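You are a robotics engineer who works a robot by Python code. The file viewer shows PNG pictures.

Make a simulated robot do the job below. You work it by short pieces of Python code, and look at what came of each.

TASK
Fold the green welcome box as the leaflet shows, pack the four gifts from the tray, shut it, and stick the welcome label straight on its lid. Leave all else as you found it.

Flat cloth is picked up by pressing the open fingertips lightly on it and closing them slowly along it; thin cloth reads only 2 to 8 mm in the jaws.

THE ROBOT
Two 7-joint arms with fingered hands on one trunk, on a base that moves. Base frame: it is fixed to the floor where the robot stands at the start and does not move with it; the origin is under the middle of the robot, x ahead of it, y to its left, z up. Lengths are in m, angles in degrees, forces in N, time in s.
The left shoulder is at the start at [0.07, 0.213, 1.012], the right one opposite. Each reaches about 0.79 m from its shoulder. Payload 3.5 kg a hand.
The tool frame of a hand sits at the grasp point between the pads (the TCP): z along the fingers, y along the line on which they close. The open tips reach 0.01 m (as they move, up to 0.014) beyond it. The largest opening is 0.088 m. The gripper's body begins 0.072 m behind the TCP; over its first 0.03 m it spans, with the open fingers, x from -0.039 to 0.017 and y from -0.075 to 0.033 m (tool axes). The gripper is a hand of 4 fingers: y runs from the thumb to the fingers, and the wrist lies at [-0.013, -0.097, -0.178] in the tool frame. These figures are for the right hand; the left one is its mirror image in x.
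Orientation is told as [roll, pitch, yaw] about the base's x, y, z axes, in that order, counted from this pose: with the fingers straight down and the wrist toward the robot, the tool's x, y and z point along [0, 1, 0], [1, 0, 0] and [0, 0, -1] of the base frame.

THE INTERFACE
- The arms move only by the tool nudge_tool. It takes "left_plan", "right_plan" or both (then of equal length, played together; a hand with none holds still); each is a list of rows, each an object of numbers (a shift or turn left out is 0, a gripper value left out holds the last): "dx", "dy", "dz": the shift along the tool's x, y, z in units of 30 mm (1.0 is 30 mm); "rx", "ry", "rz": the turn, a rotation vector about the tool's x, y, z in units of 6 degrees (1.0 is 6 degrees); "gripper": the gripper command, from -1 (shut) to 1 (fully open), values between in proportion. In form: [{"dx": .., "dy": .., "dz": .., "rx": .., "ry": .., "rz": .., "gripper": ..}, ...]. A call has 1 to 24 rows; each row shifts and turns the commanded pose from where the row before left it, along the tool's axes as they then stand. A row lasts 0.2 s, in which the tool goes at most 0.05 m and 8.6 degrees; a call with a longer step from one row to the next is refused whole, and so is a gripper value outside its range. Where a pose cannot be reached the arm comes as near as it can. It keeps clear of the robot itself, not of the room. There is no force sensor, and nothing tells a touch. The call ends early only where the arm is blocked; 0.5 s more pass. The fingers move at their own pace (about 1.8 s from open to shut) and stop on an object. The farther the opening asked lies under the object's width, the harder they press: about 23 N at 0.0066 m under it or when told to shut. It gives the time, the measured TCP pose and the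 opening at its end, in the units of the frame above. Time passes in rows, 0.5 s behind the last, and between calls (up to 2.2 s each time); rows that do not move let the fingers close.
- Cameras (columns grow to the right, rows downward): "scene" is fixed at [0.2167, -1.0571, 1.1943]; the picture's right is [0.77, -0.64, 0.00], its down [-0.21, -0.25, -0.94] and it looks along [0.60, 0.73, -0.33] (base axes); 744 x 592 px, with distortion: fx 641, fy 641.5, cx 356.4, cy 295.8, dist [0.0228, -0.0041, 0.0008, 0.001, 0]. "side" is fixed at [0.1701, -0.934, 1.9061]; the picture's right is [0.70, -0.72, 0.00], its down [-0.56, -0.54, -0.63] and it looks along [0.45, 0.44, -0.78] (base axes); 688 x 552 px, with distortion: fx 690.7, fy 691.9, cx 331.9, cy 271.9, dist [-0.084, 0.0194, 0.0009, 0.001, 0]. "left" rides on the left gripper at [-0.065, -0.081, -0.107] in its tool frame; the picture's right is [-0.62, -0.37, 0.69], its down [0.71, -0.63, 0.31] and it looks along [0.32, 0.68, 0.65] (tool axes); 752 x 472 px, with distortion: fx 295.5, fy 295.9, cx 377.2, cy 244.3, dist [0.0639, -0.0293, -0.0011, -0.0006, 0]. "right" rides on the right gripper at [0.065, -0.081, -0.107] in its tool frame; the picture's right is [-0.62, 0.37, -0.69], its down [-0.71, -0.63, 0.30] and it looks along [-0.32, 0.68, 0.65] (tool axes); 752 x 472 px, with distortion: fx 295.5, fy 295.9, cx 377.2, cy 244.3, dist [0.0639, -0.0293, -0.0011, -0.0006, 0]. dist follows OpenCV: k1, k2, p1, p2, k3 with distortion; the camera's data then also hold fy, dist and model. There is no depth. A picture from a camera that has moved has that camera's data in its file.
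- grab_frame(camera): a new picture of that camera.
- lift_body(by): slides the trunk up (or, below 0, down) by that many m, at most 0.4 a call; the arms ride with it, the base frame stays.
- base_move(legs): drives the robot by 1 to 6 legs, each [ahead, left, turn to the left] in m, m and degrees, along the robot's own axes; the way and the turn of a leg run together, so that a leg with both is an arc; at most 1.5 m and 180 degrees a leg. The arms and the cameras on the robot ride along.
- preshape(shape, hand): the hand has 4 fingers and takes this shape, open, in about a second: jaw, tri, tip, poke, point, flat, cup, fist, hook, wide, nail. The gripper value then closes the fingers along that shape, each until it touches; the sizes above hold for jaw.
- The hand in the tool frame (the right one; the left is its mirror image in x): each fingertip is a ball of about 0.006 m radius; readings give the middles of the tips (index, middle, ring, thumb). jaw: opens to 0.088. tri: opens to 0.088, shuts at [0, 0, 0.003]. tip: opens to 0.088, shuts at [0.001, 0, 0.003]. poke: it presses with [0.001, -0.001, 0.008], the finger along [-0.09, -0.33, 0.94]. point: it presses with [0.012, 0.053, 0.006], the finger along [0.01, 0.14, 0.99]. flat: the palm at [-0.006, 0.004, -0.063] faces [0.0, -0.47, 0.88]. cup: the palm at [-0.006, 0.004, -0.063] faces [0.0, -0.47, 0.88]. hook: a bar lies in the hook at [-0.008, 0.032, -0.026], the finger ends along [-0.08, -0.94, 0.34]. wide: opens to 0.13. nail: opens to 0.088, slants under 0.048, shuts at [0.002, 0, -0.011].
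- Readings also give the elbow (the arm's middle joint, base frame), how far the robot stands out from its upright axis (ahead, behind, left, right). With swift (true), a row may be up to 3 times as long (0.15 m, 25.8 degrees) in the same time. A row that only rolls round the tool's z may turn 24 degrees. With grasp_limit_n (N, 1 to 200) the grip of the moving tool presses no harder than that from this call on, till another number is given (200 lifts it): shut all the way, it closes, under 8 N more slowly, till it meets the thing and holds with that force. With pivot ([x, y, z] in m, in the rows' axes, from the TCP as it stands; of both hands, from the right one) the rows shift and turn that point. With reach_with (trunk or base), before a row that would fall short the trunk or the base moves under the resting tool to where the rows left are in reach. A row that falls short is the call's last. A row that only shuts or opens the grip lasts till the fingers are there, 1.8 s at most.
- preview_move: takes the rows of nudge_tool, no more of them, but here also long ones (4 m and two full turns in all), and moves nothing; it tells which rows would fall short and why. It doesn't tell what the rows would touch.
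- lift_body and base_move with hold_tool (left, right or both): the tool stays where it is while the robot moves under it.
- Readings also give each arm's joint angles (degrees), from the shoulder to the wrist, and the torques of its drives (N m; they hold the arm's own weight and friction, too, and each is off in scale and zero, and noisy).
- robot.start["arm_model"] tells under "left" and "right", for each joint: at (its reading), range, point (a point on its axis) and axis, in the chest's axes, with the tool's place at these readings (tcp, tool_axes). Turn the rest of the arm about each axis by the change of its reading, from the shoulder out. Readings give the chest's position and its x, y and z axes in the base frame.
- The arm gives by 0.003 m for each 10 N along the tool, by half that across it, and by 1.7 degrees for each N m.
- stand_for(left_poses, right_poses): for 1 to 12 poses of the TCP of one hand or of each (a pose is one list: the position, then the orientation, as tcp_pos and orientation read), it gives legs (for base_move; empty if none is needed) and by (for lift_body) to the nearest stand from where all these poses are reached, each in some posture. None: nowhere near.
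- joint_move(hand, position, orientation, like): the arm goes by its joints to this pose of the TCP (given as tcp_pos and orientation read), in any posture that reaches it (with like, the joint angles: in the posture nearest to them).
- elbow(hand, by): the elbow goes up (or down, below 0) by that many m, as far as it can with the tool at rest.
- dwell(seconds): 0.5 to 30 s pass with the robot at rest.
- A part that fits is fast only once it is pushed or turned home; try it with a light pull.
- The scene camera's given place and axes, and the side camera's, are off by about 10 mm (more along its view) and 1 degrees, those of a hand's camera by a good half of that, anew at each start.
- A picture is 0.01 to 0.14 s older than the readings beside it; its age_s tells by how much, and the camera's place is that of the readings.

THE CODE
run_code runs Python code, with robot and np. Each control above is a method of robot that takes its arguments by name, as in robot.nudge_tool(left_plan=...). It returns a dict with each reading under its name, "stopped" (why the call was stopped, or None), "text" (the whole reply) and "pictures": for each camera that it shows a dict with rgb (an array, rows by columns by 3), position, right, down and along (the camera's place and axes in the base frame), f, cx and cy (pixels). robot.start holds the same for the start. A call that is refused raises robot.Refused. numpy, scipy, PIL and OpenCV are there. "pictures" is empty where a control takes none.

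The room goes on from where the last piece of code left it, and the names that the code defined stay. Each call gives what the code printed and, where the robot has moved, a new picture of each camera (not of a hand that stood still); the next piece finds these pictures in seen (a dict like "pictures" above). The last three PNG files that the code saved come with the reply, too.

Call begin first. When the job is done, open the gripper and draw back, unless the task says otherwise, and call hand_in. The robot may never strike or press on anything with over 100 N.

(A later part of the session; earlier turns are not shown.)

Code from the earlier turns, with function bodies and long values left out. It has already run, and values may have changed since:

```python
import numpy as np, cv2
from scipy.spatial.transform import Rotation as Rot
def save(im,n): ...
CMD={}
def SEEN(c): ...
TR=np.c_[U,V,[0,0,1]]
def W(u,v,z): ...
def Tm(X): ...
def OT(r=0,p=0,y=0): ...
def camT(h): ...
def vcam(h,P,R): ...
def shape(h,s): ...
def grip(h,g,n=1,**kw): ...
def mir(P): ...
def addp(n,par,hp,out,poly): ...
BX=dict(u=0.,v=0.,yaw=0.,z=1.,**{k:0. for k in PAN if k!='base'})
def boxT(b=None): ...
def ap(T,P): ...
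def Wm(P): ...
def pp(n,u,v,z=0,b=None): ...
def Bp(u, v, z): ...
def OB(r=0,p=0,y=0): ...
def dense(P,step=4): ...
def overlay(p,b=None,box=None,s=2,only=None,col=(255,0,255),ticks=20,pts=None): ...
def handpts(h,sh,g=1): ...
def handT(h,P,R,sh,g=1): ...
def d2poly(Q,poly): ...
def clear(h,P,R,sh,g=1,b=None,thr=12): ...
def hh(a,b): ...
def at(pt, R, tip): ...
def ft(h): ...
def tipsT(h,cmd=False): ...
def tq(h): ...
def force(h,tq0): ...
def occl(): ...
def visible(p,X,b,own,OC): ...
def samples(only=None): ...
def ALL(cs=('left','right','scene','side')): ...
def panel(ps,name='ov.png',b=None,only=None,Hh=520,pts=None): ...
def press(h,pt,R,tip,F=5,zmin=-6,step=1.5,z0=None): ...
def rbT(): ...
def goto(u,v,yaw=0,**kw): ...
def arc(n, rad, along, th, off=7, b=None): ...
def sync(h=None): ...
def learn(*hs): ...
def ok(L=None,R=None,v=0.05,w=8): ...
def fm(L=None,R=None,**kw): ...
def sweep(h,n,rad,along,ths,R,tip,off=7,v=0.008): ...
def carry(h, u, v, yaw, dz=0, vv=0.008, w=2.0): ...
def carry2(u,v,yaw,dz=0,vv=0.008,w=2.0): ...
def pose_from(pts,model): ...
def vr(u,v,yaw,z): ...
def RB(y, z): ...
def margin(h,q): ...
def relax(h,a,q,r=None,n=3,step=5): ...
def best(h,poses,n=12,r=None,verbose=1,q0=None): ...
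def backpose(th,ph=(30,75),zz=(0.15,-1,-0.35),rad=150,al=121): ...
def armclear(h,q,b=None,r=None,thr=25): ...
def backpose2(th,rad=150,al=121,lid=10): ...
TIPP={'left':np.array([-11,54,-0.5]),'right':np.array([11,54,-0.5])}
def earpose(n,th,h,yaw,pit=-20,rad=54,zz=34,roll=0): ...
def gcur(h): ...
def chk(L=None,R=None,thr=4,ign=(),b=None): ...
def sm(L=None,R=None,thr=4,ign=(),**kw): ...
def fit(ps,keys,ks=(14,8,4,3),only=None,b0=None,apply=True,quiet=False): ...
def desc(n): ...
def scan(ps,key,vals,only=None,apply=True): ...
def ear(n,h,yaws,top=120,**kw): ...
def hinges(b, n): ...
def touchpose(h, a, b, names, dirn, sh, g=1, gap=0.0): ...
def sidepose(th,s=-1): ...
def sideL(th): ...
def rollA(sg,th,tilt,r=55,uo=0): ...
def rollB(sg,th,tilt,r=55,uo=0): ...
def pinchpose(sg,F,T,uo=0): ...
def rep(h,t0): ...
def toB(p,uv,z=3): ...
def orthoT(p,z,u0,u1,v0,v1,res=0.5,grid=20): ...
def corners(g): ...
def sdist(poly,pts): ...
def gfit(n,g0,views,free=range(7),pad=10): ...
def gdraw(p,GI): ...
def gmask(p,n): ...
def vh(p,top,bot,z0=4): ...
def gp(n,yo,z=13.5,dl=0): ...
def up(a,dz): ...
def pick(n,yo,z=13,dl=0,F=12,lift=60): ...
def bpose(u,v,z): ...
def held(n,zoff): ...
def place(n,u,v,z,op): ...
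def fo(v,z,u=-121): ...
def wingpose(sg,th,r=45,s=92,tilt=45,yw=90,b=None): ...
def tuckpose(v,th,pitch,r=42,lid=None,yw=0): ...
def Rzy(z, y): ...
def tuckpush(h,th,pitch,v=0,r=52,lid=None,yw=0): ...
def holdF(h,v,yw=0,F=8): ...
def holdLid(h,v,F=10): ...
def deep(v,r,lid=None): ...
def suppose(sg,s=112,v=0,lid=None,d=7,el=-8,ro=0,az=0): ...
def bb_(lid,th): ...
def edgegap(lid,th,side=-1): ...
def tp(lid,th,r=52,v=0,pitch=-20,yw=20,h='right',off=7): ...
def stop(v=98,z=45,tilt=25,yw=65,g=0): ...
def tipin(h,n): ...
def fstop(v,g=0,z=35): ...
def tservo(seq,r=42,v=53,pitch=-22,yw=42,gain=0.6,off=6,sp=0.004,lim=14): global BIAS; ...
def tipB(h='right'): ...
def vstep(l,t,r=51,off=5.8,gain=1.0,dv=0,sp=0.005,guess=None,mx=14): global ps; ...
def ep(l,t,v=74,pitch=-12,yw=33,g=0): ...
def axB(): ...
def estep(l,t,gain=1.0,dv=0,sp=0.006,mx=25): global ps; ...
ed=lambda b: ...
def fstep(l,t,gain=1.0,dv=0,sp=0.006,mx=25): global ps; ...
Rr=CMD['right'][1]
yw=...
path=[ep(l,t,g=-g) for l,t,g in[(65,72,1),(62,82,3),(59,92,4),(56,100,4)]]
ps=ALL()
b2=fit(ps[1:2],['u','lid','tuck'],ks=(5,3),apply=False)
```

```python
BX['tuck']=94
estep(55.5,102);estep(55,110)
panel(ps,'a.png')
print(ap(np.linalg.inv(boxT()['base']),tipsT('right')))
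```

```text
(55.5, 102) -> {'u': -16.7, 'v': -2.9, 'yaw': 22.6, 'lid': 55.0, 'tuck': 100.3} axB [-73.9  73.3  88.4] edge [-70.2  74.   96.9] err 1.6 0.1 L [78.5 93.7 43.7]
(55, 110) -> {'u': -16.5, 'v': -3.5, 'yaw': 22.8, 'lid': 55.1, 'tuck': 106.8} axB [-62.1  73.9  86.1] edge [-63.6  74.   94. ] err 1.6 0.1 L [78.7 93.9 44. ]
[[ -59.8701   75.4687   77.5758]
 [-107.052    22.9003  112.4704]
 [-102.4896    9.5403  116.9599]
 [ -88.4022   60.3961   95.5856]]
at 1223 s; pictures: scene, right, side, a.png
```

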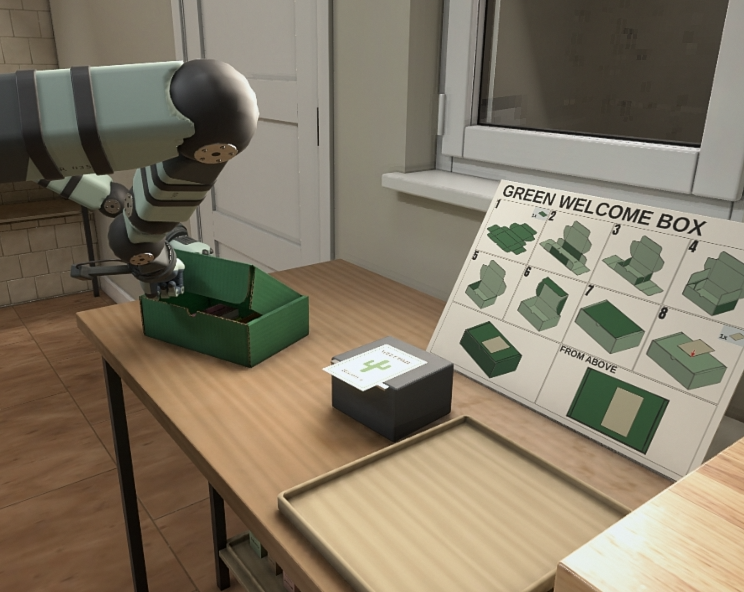

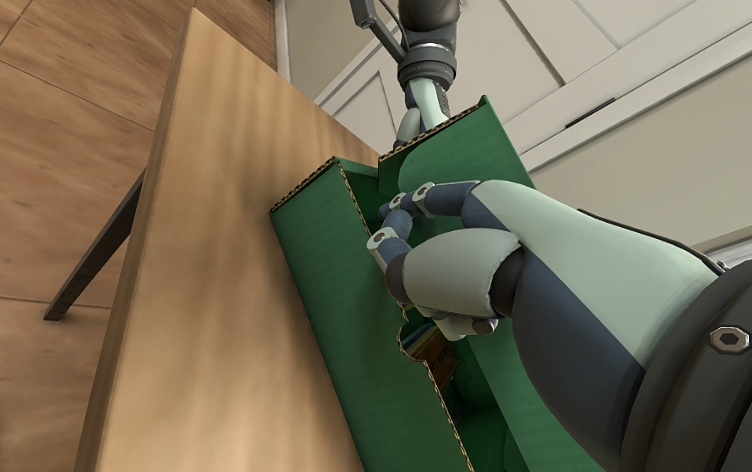

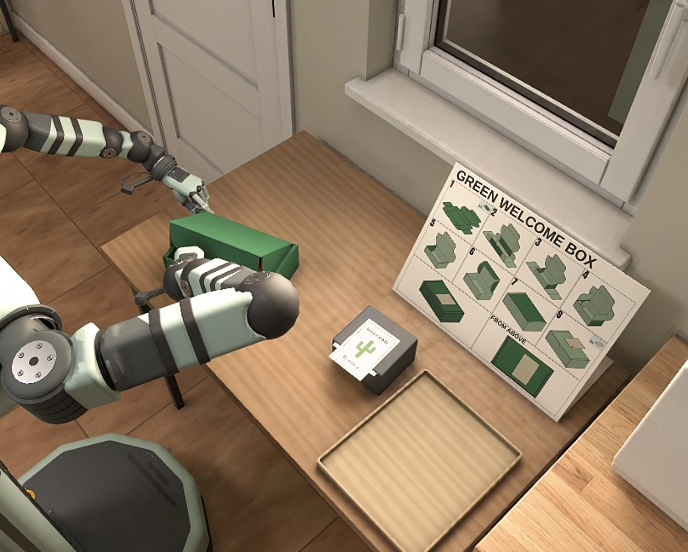

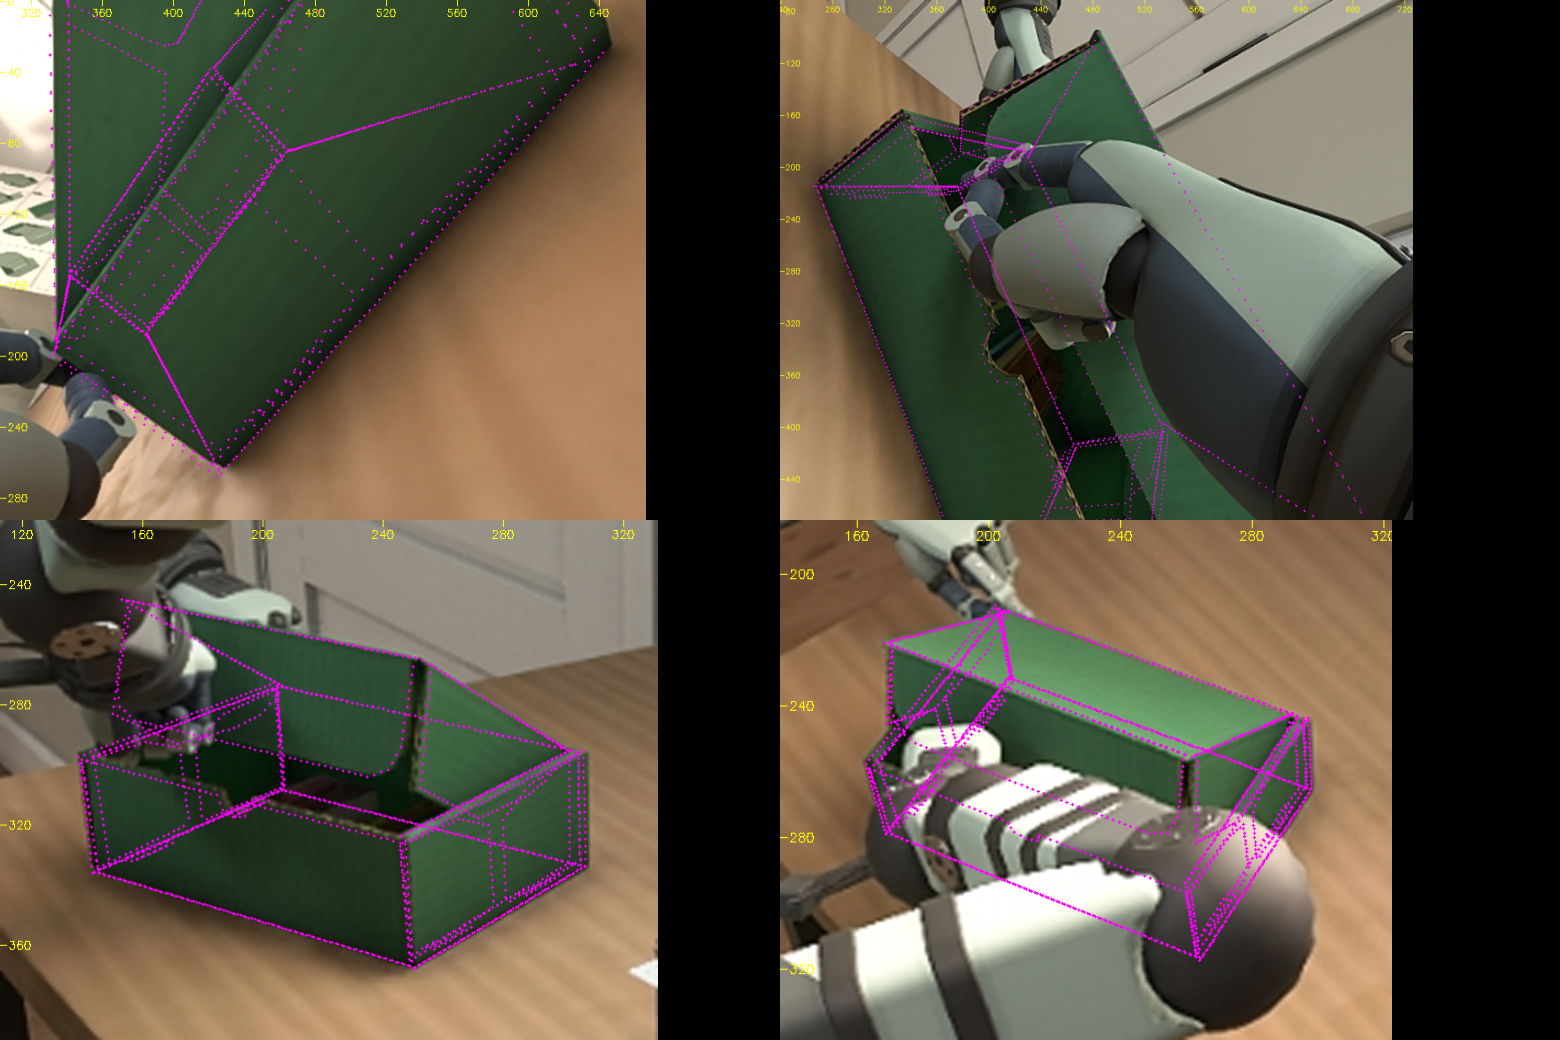

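```python
Pc,Rc=CMD['right'];Rb=TR@Rot.from_euler('z',BX['yaw'],degrees=True).as_matrix()
path=[(Pc+Rb@np.array(d)/1000,Rc) for d in[(-12,0,3),(-26,0,8),(-40,0,16),(-56,0,22)]]
fm(R=path,v=0.008)
BX.update(tuck=78,lid=55,u=-19)
ps=ALL();scan(ps,'lid',np.arange(50,62,1.));scan(ps,'tuck',np.arange(64,92,2.));fit(ps,['u','v','yaw','lid','tuck'],ks=(6,4,3));
b2=fit(ps[1:2],['u','lid','tuck','F'],ks=(5,3),apply=False)
panel(ps)
```

```text
right [0.5327, -0.1547, 0.8514] [0.0, -12.1, 52.2] gap 0.0805 err mm [-0.7  0.7 -0.4] deg [ 0.1 -0.1 -0. ]
scan lid 56.0 {'left': (57.0, 10.1), 'right': (56.0, 15.2), 'scene': (55.0, 85.6), 'side': (56.0, 34.1)}
scan tuck 74.0 {'left': (64.0, 0.0), 'right': (74.0, 9.5), 'scene': (74.0, 6.1), 'side': (68.0, 0.3)}
fit {'u': '-17.7±0.2', 'v': '-3.9±0.2', 'yaw': '22.9±0.1', 'lid': '55.9±0.1', 'tuck': '76.2±0.7'} rms 0.77
fit {'u': '-20.0±0.5', 'lid': '56.0±0.2', 'tuck': '75.0±1.0', 'F': '91.7±0.8'} rms 0.69
at 1225 s; pictures: scene, right, left, side, ov.png
```

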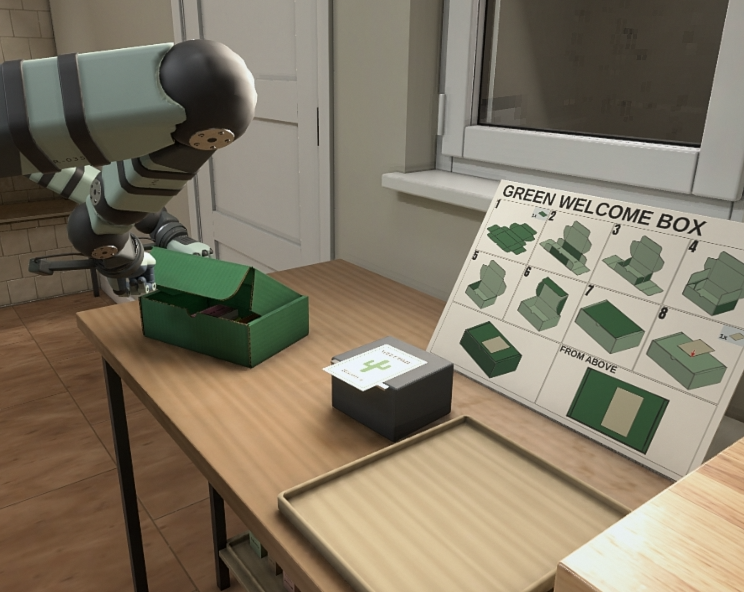

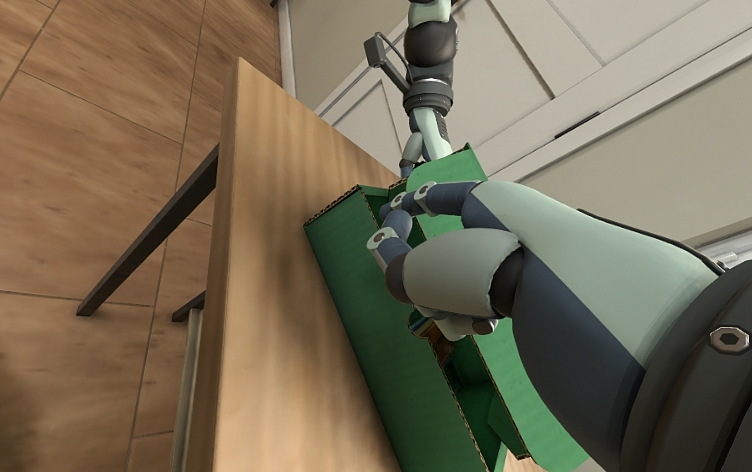

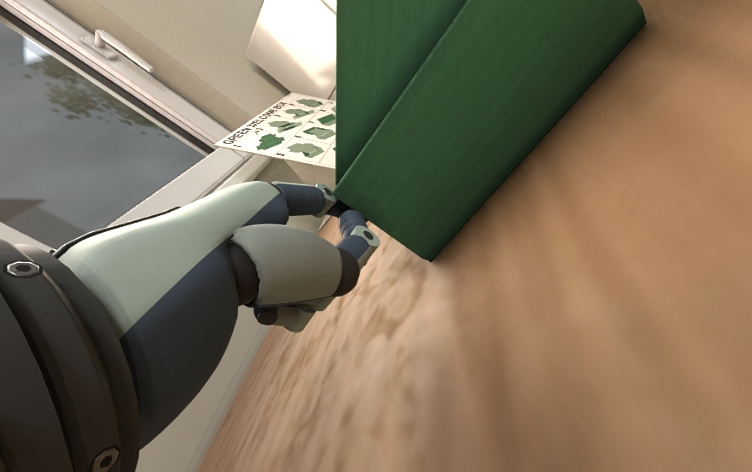

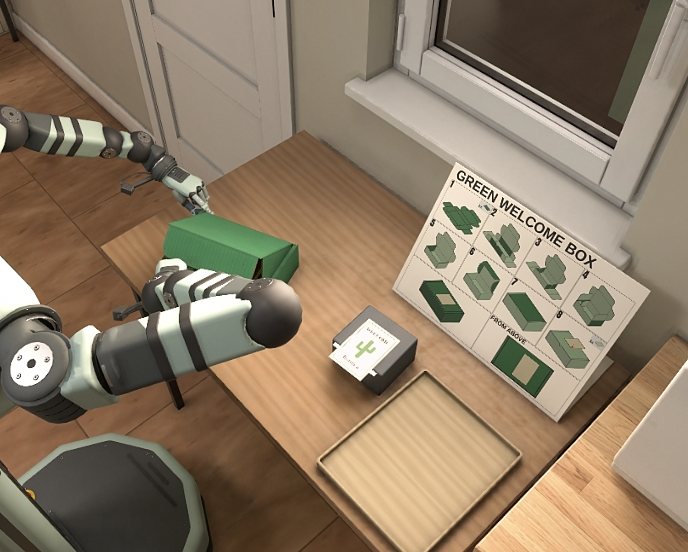

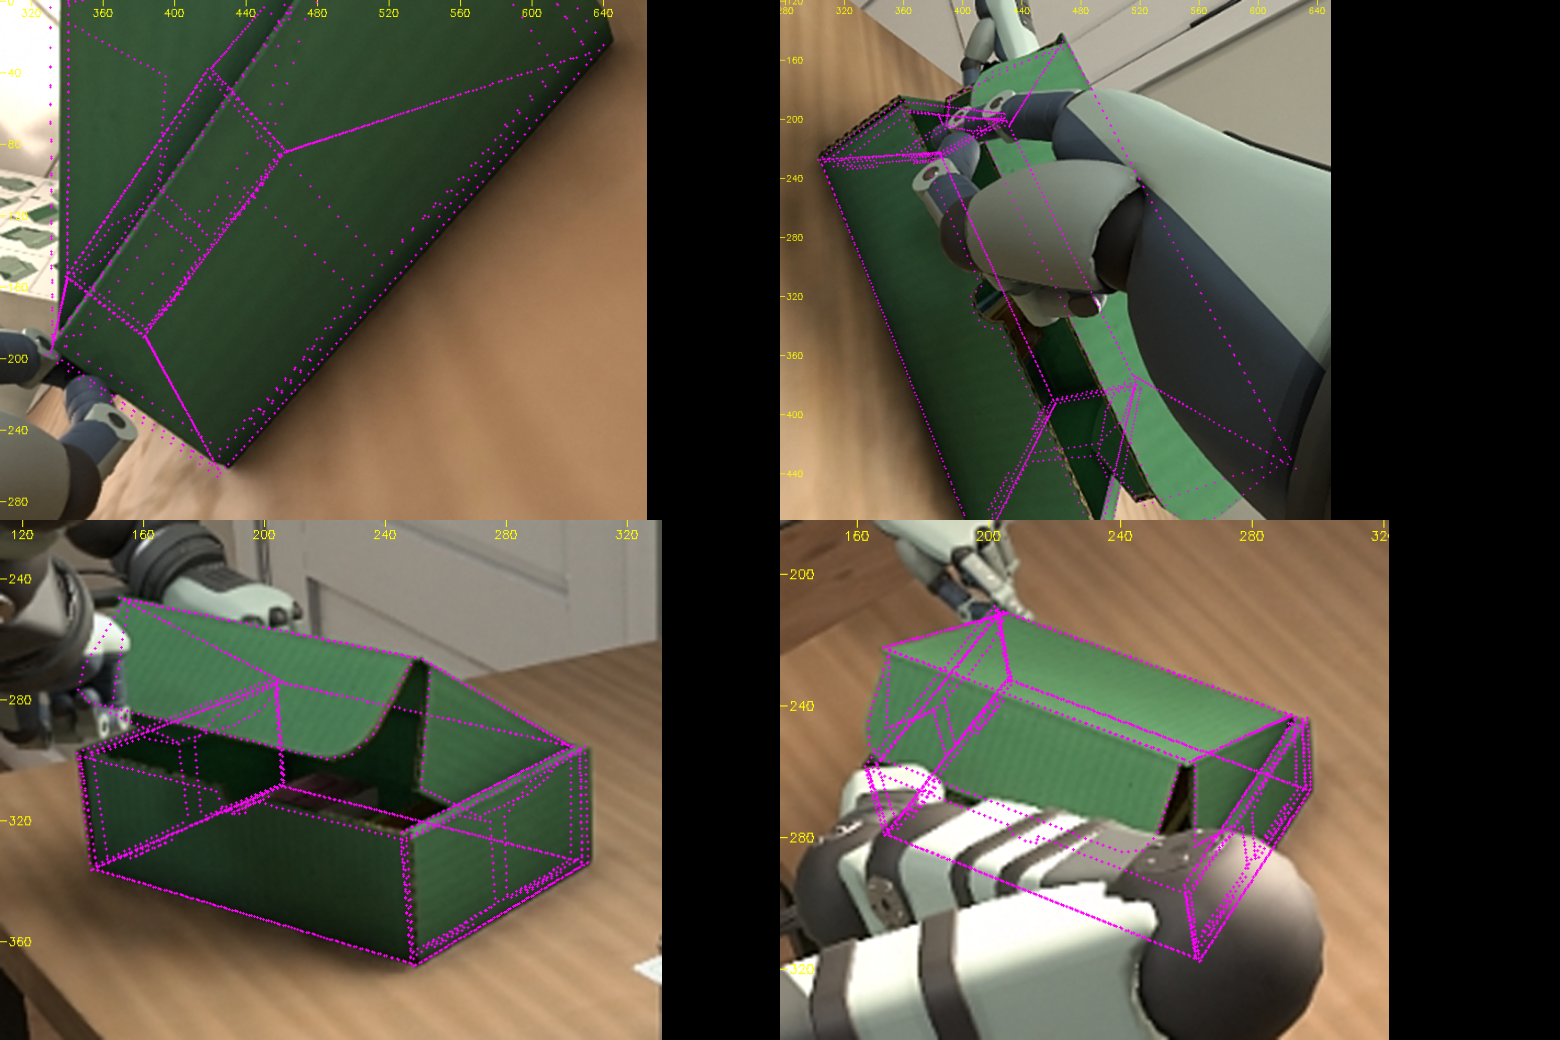

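```python
BX.update(u=-19.5,tuck=75,lid=56)
pre=[tp(56,75,58,74,-16,33,off=18),tp(56,75,58,74,-18,33,off=9)]
go=[tp(l,t,r,74,-18,33,off=o) for l,t,r,o in[(56.3,82,57,6),(56.6,90,56,5),(57,98,55,3),(57.3,105,54,2)]]
print(ok(R=pre+go))
fm(R=pre,v=0.008)
print(tipin('right','tuck'))
fm(R=go,v=0.009)
BX.update(tuck=101,lid=59,u=-17)
ps=ALL();scan(ps,'lid',np.arange(54,72,1.));scan(ps,'tuck',np.arange(74,110,2.));fit(ps,['u','v','yaw','lid','tuck'],ks=(6,4,3));
b2=fit(ps[1:2],['u','lid','tuck','F'],ks=(5,3),apply=False)
print(tipin('right','tuck')-[288.5,0,0],tipB(),ed(BX))
panel(ps)
```

```text
True
right [0.5506, -0.1508, 0.8651] [0.0, -17.8, 52.5] gap 0.0805 err mm [-0.3 -0.7 -1.6] deg [-0.2  0.1 -0.1]
[348.832   73.1501  -9.1418]
right [0.5773, -0.1424, 0.8461] [-0.1, -18.2, 52.9] gap 0.0805 err mm [-1.2 -2.1  2. ] deg [ 0.1 -0.2  0.3]
scan lid 65.0 {'left': (65.0, 14.1), 'right': (65.0, 24.6), 'scene': (64.0, 57.6), 'side': (65.0, 73.6)}
scan tuck 100.0 {'left': (74.0, 0.0), 'right': (100.0, 3.0), 'scene': (108.0, 2.6), 'side': (96.0, 1.5)}
fit {'u': '-14.1±0.2', 'v': '-2.8±0.2', 'yaw': '23.2±0.1', 'lid': '65.5±0.1', 'tuck': '98.1±1.3'} rms 0.74
fit {'u': '-14.4±0.3', 'lid': '65.1±0.1', 'tuck': '93.9±2.4', 'F': '90.4±0.6'} rms 0.73
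[36.4074 72.2933 -8.5206] [-75.5152  72.2933  98.6444] [-75.1036  74.      70.7232]
at 1229 s; pictures: scene, right, side, ov.png
```

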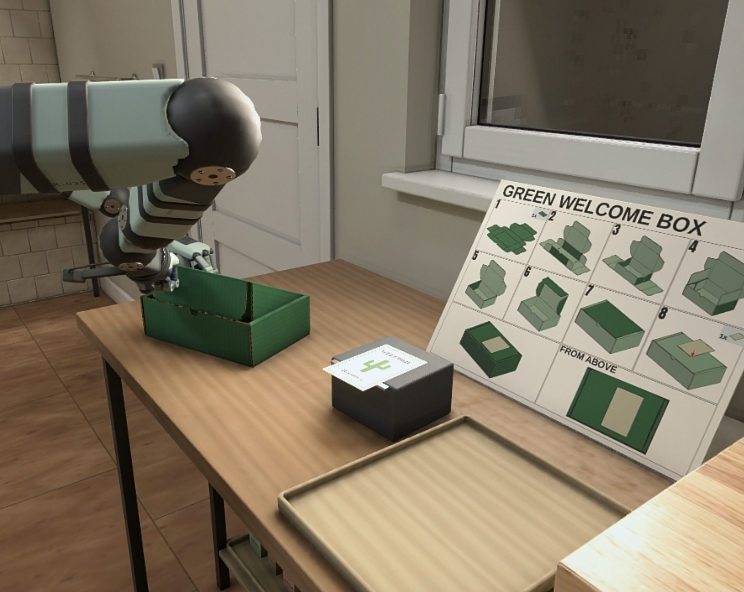

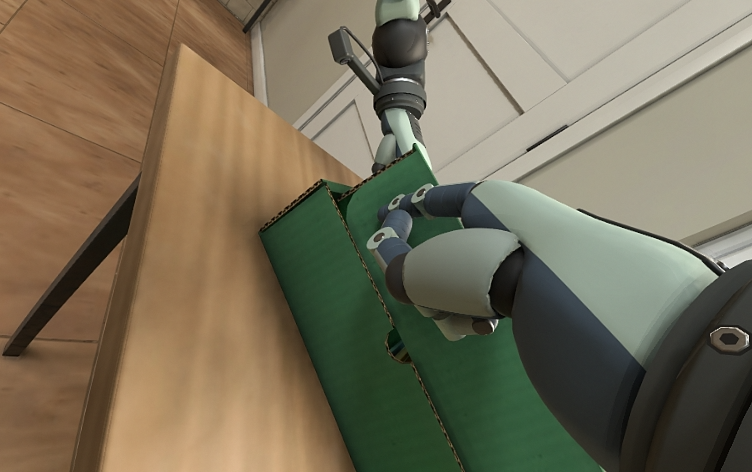

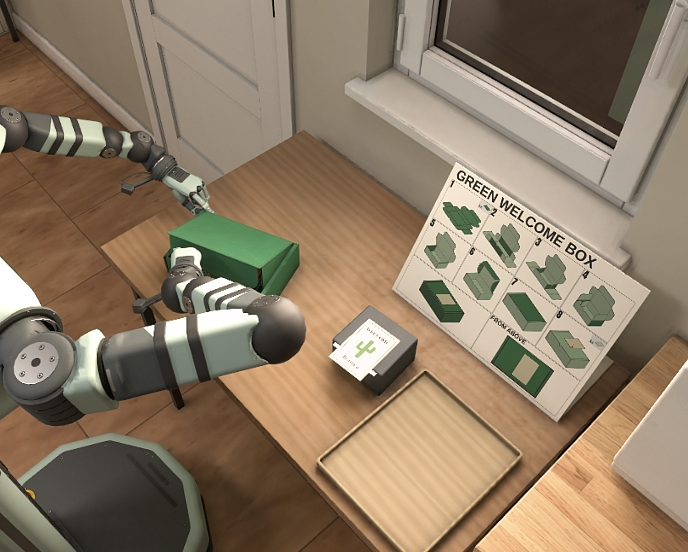

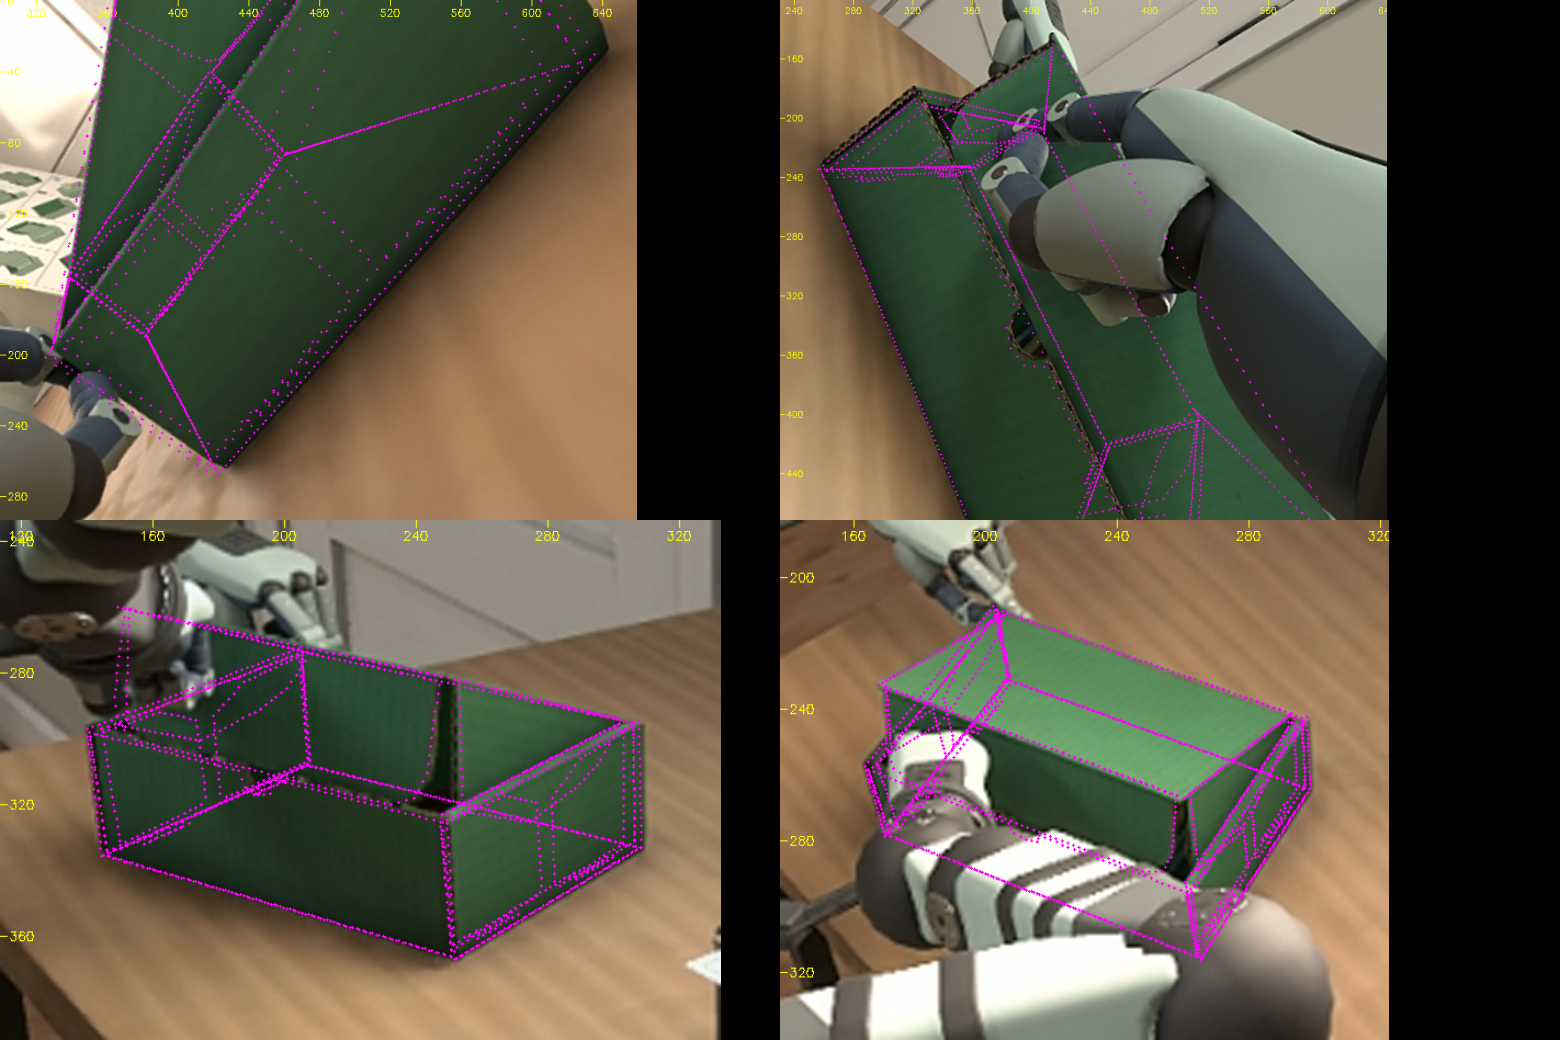

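```python
a=cv2.resize(ps[1]['rgb'][160:400,290:450],None,fx=4,fy=4,interpolation=cv2.INTER_CUBIC)
b=cv2.resize(ps[2]['rgb'][255:375,130:290],None,fx=8,fy=8,interpolation=cv2.INTER_CUBIC)
save(np.clip(np.hstack([a,b]).astype(float)*1.7,0,255).astype(np.uint8),'z.png')
print(ap(np.linalg.inv(boxT()['base']),Tm(ps[1]['position'])))
```

```text
[-235.7098   29.5137  159.6878]
at 1229 s; pictures: z.png
```

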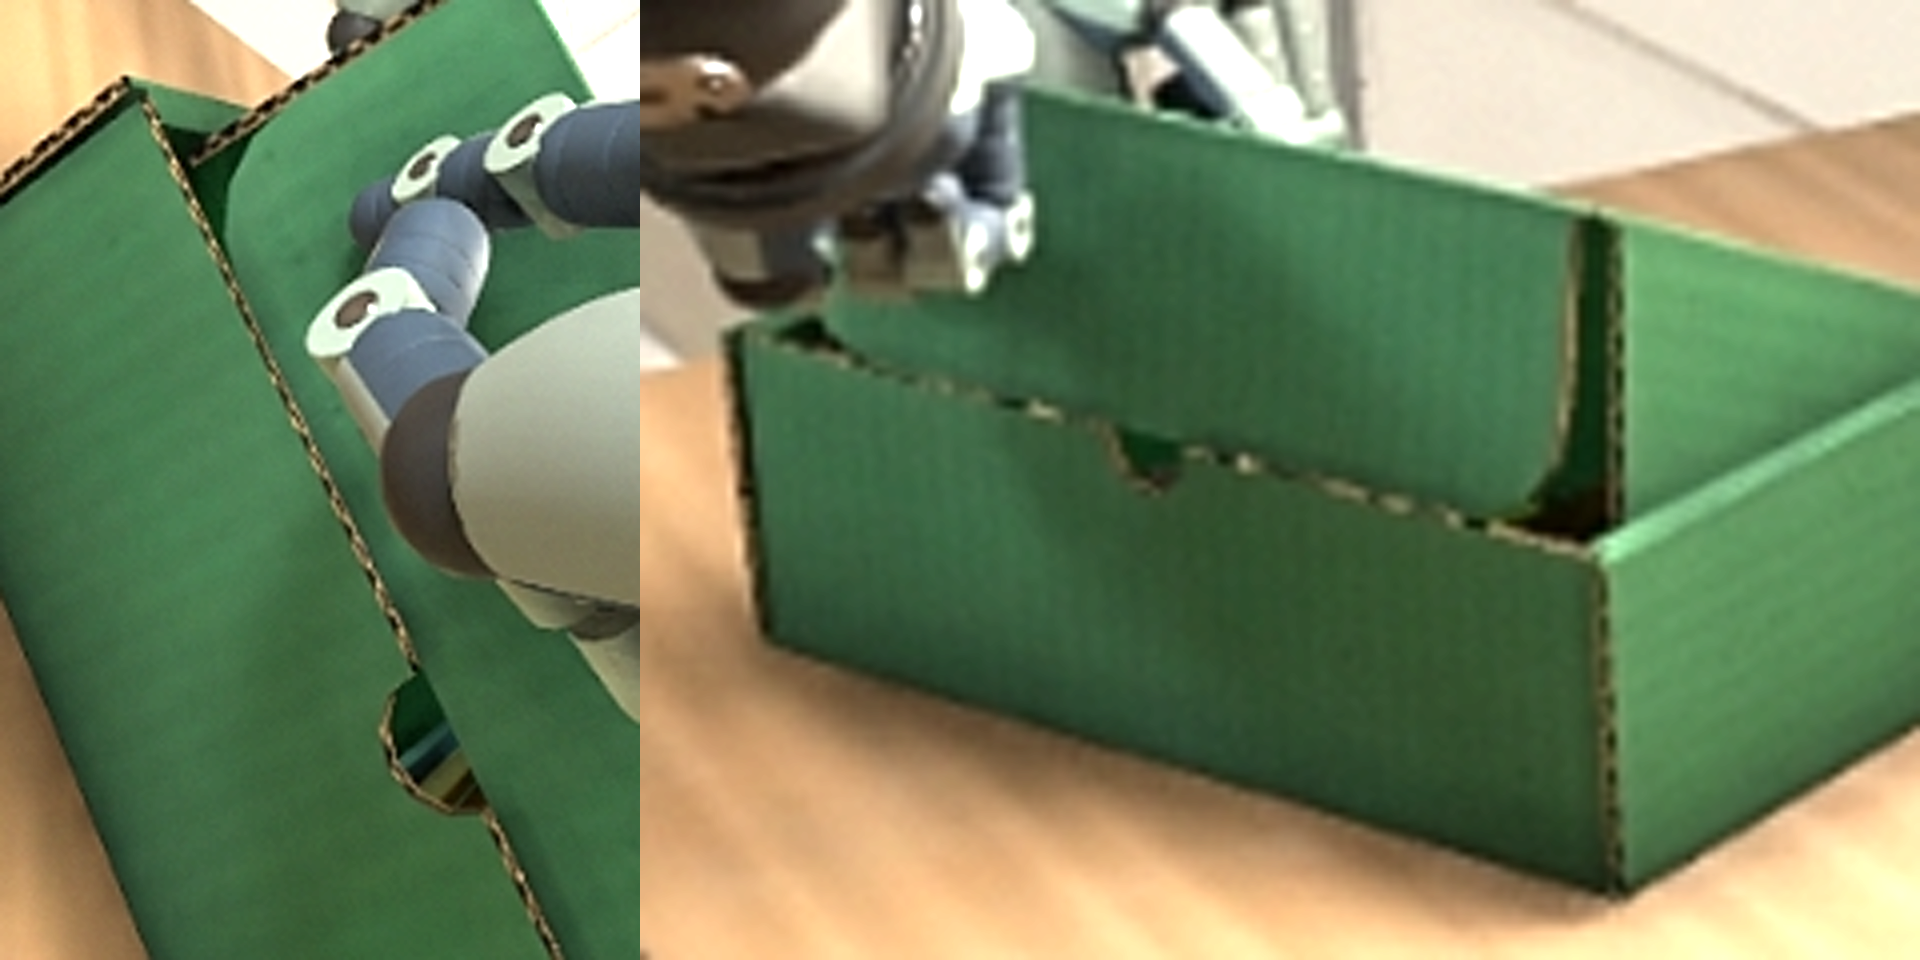

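```python
Pc,Rc=CMD['right'];Rb=TR@Rot.from_euler('z',BX['yaw'],degrees=True).as_matrix()
path=[(Pc+Rb@np.array(d)/1000,Rc) for d in[(5,0,0),(5,0,-6),(3,0,-15)]]
fm(R=path,v=0.004)
BX.update(tuck=101,lid=71)
ps=ALL();scan(ps,'lid',np.arange(62,78,1.));fit(ps,['u','v','yaw','lid','tuck'],ks=(6,4,3));
print(tipin('right','tuck')-[288.5,0,0],tipB(),ed(BX))
a=cv2.resize(ps[1]['rgb'][160:400,310:470],None,fx=4,fy=4,interpolation=cv2.INTER_CUBIC)
b=cv2.resize(ps[2]['rgb'][255:375,130:290],None,fx=8,fy=8,interpolation=cv2.INTER_CUBIC)
save(np.clip(np.hstack([a,b]).astype(float)*1.7,0,255).astype(np.uint8),'z.png')
```

```text
right [0.5795, -0.1398, 0.8294] [-0.1, -18.0, 52.8] gap 0.0002 err mm [-1.7 -0.3  0. ] deg [-0.1 -0.1  0.2]
scan lid 72.0 {'left': (73.0, 51.4), 'right': (66.0, 9.5), 'scene': (70.0, 46.2), 'side': (70.0, 61.8)}
fit {'u': '-13.8±0.2', 'v': '-1.9±0.2', 'yaw': '22.9±0.1', 'lid': '70.7±0.1', 'tuck': '105.6±2.2'} rms 0.78
[35.8368 74.2478 -6.8033] [-71.1953  74.2478  83.561 ] [-66.3941  74.      55.9735]
at 1231 s; pictures: scene, right, side, z.png
```

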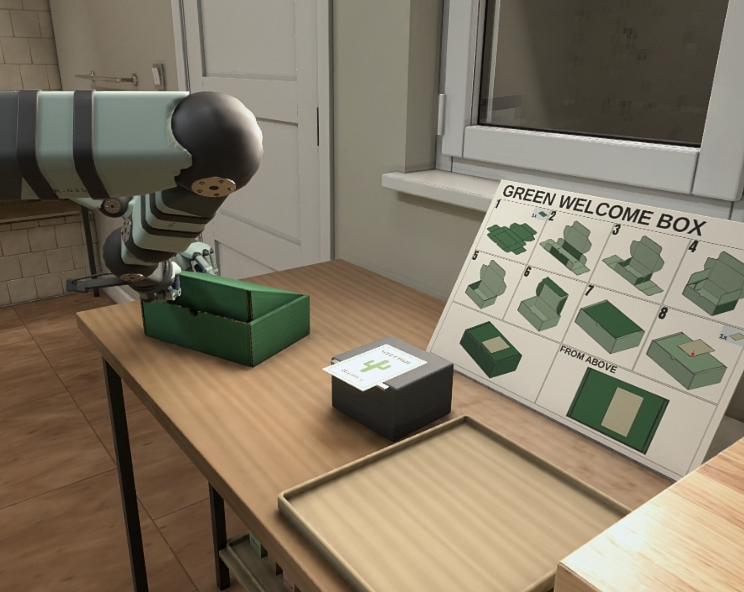

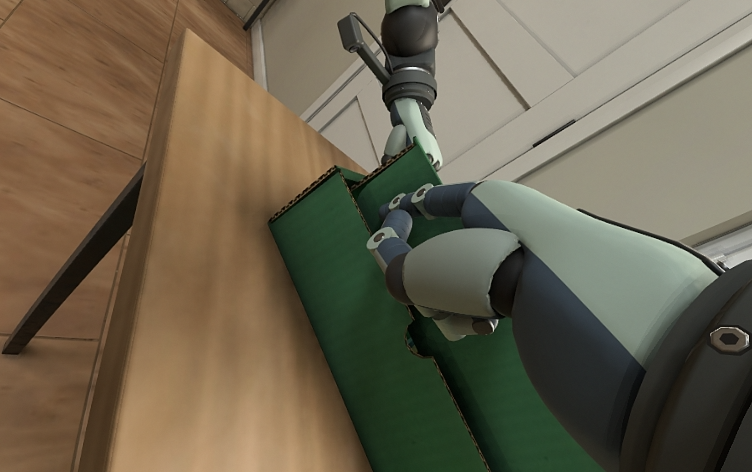

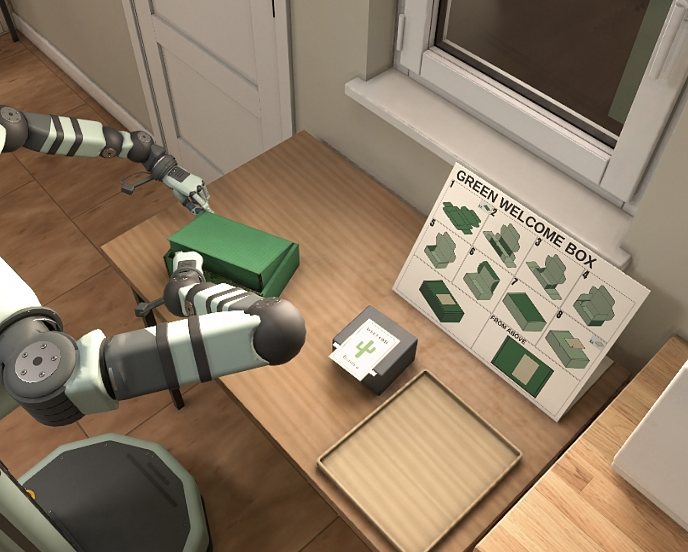

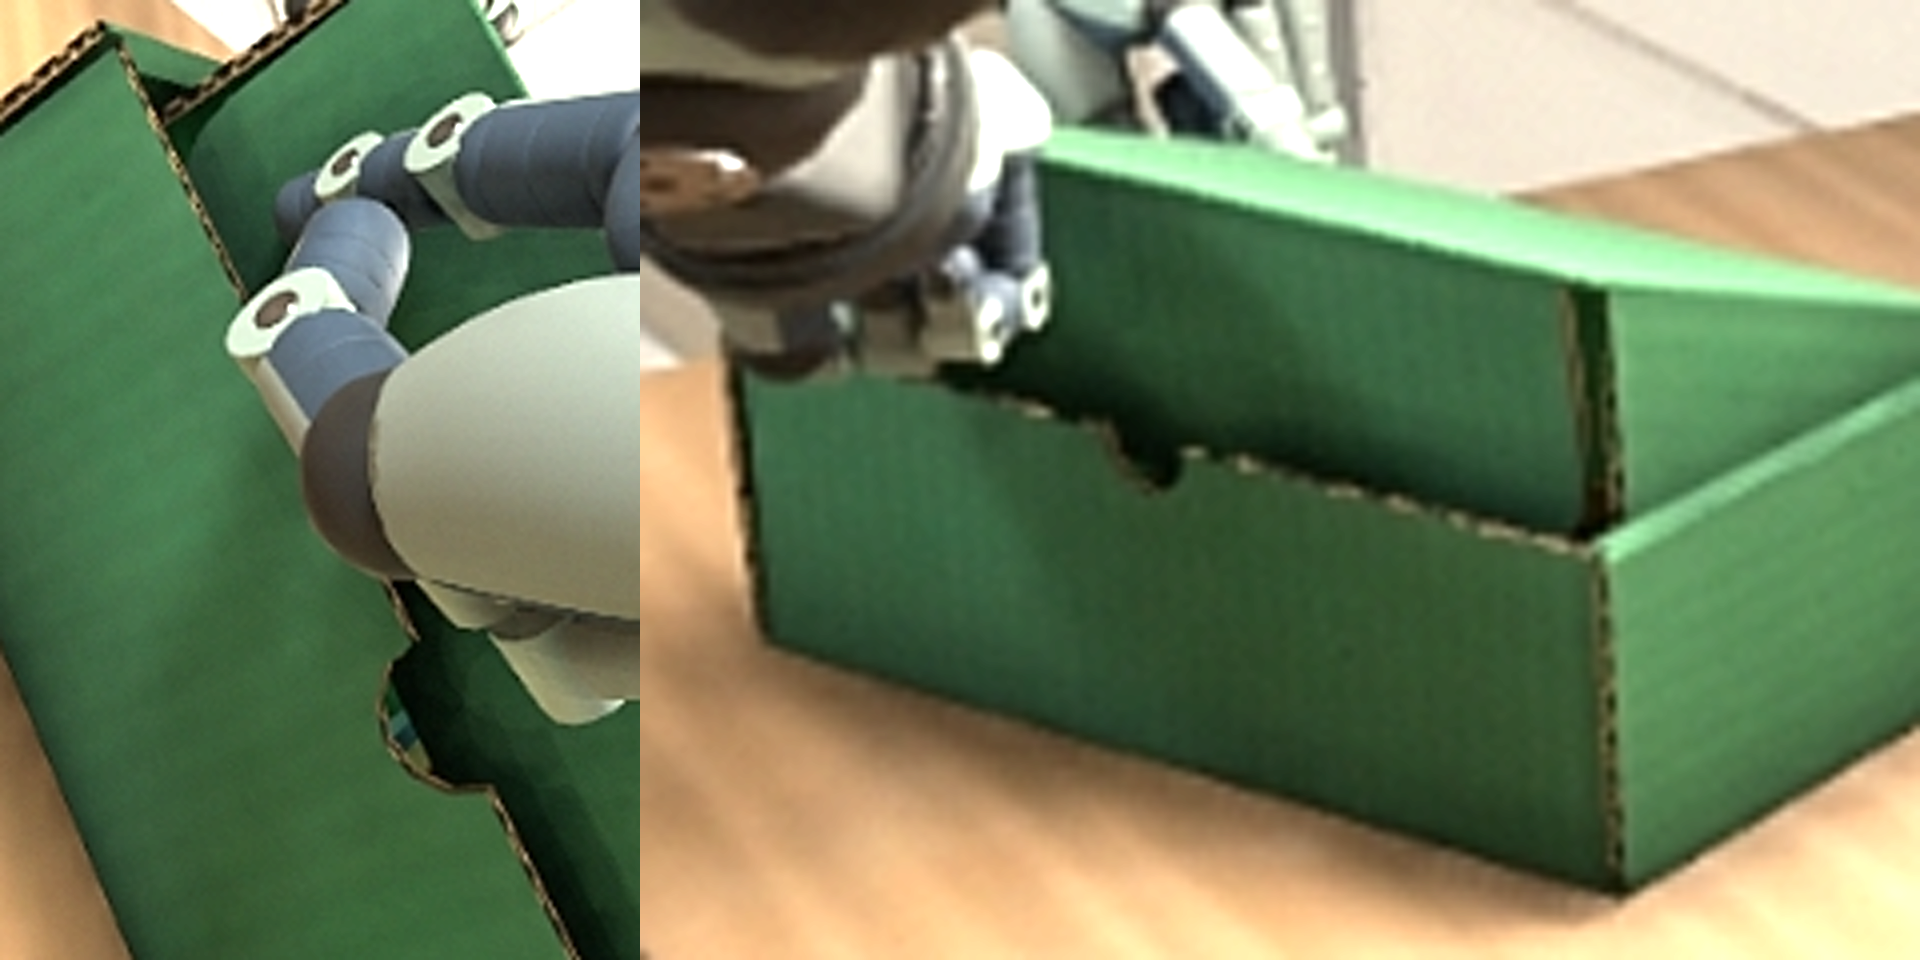

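```python
Pc,Rc=CMD['right'];Rb=TR@Rot.from_euler('z',BX['yaw'],degrees=True).as_matrix()
path=[(Pc+Rb@np.array(d)/1000,Rc) for d in[(-2,0,-4),(-10,0,-4),(-22,0,0)]]
fm(R=path,v=0.004)
fm(R=[at(Bp(-95,60,125),Rc,TIPP['right'])],v=0.012)
BX.update(tuck=99,lid=72,u=-17)
ps=ALL();scan(ps,'lid',np.arange(62,80,1.));fit(ps,['u','v','yaw','lid','tuck','F'],ks=(6,4,3));panel(ps)
```

```text
right [0.5609, -0.1479, 0.8294] [-0.2, -17.9, 52.5] gap 0.0808 err mm [ 0.6 -1.   0. ] deg [-0.2 -0.1 -0.2]
right [0.5629, -0.1631, 0.8708] [-0.1, -17.9, 52.5] gap 0.0808 err mm [ 1.8 -1.3  0.2] deg [-0.1  0.  -0.2]
scan lid 71.0 {'left': (73.0, 51.6), 'right': (72.0, 25.0), 'scene': (67.0, 58.9), 'side': (71.0, 60.2)}
fit {'u': '-17.2±0.2', 'v': '-3.9±0.2', 'yaw': '24.1±0.1', 'lid': '70.8±0.1', 'tuck': '102.4±2.0', 'F': '90.6±0.5'} rms 0.8
at 1235 s; pictures: scene, right, left, side, ov.png
```

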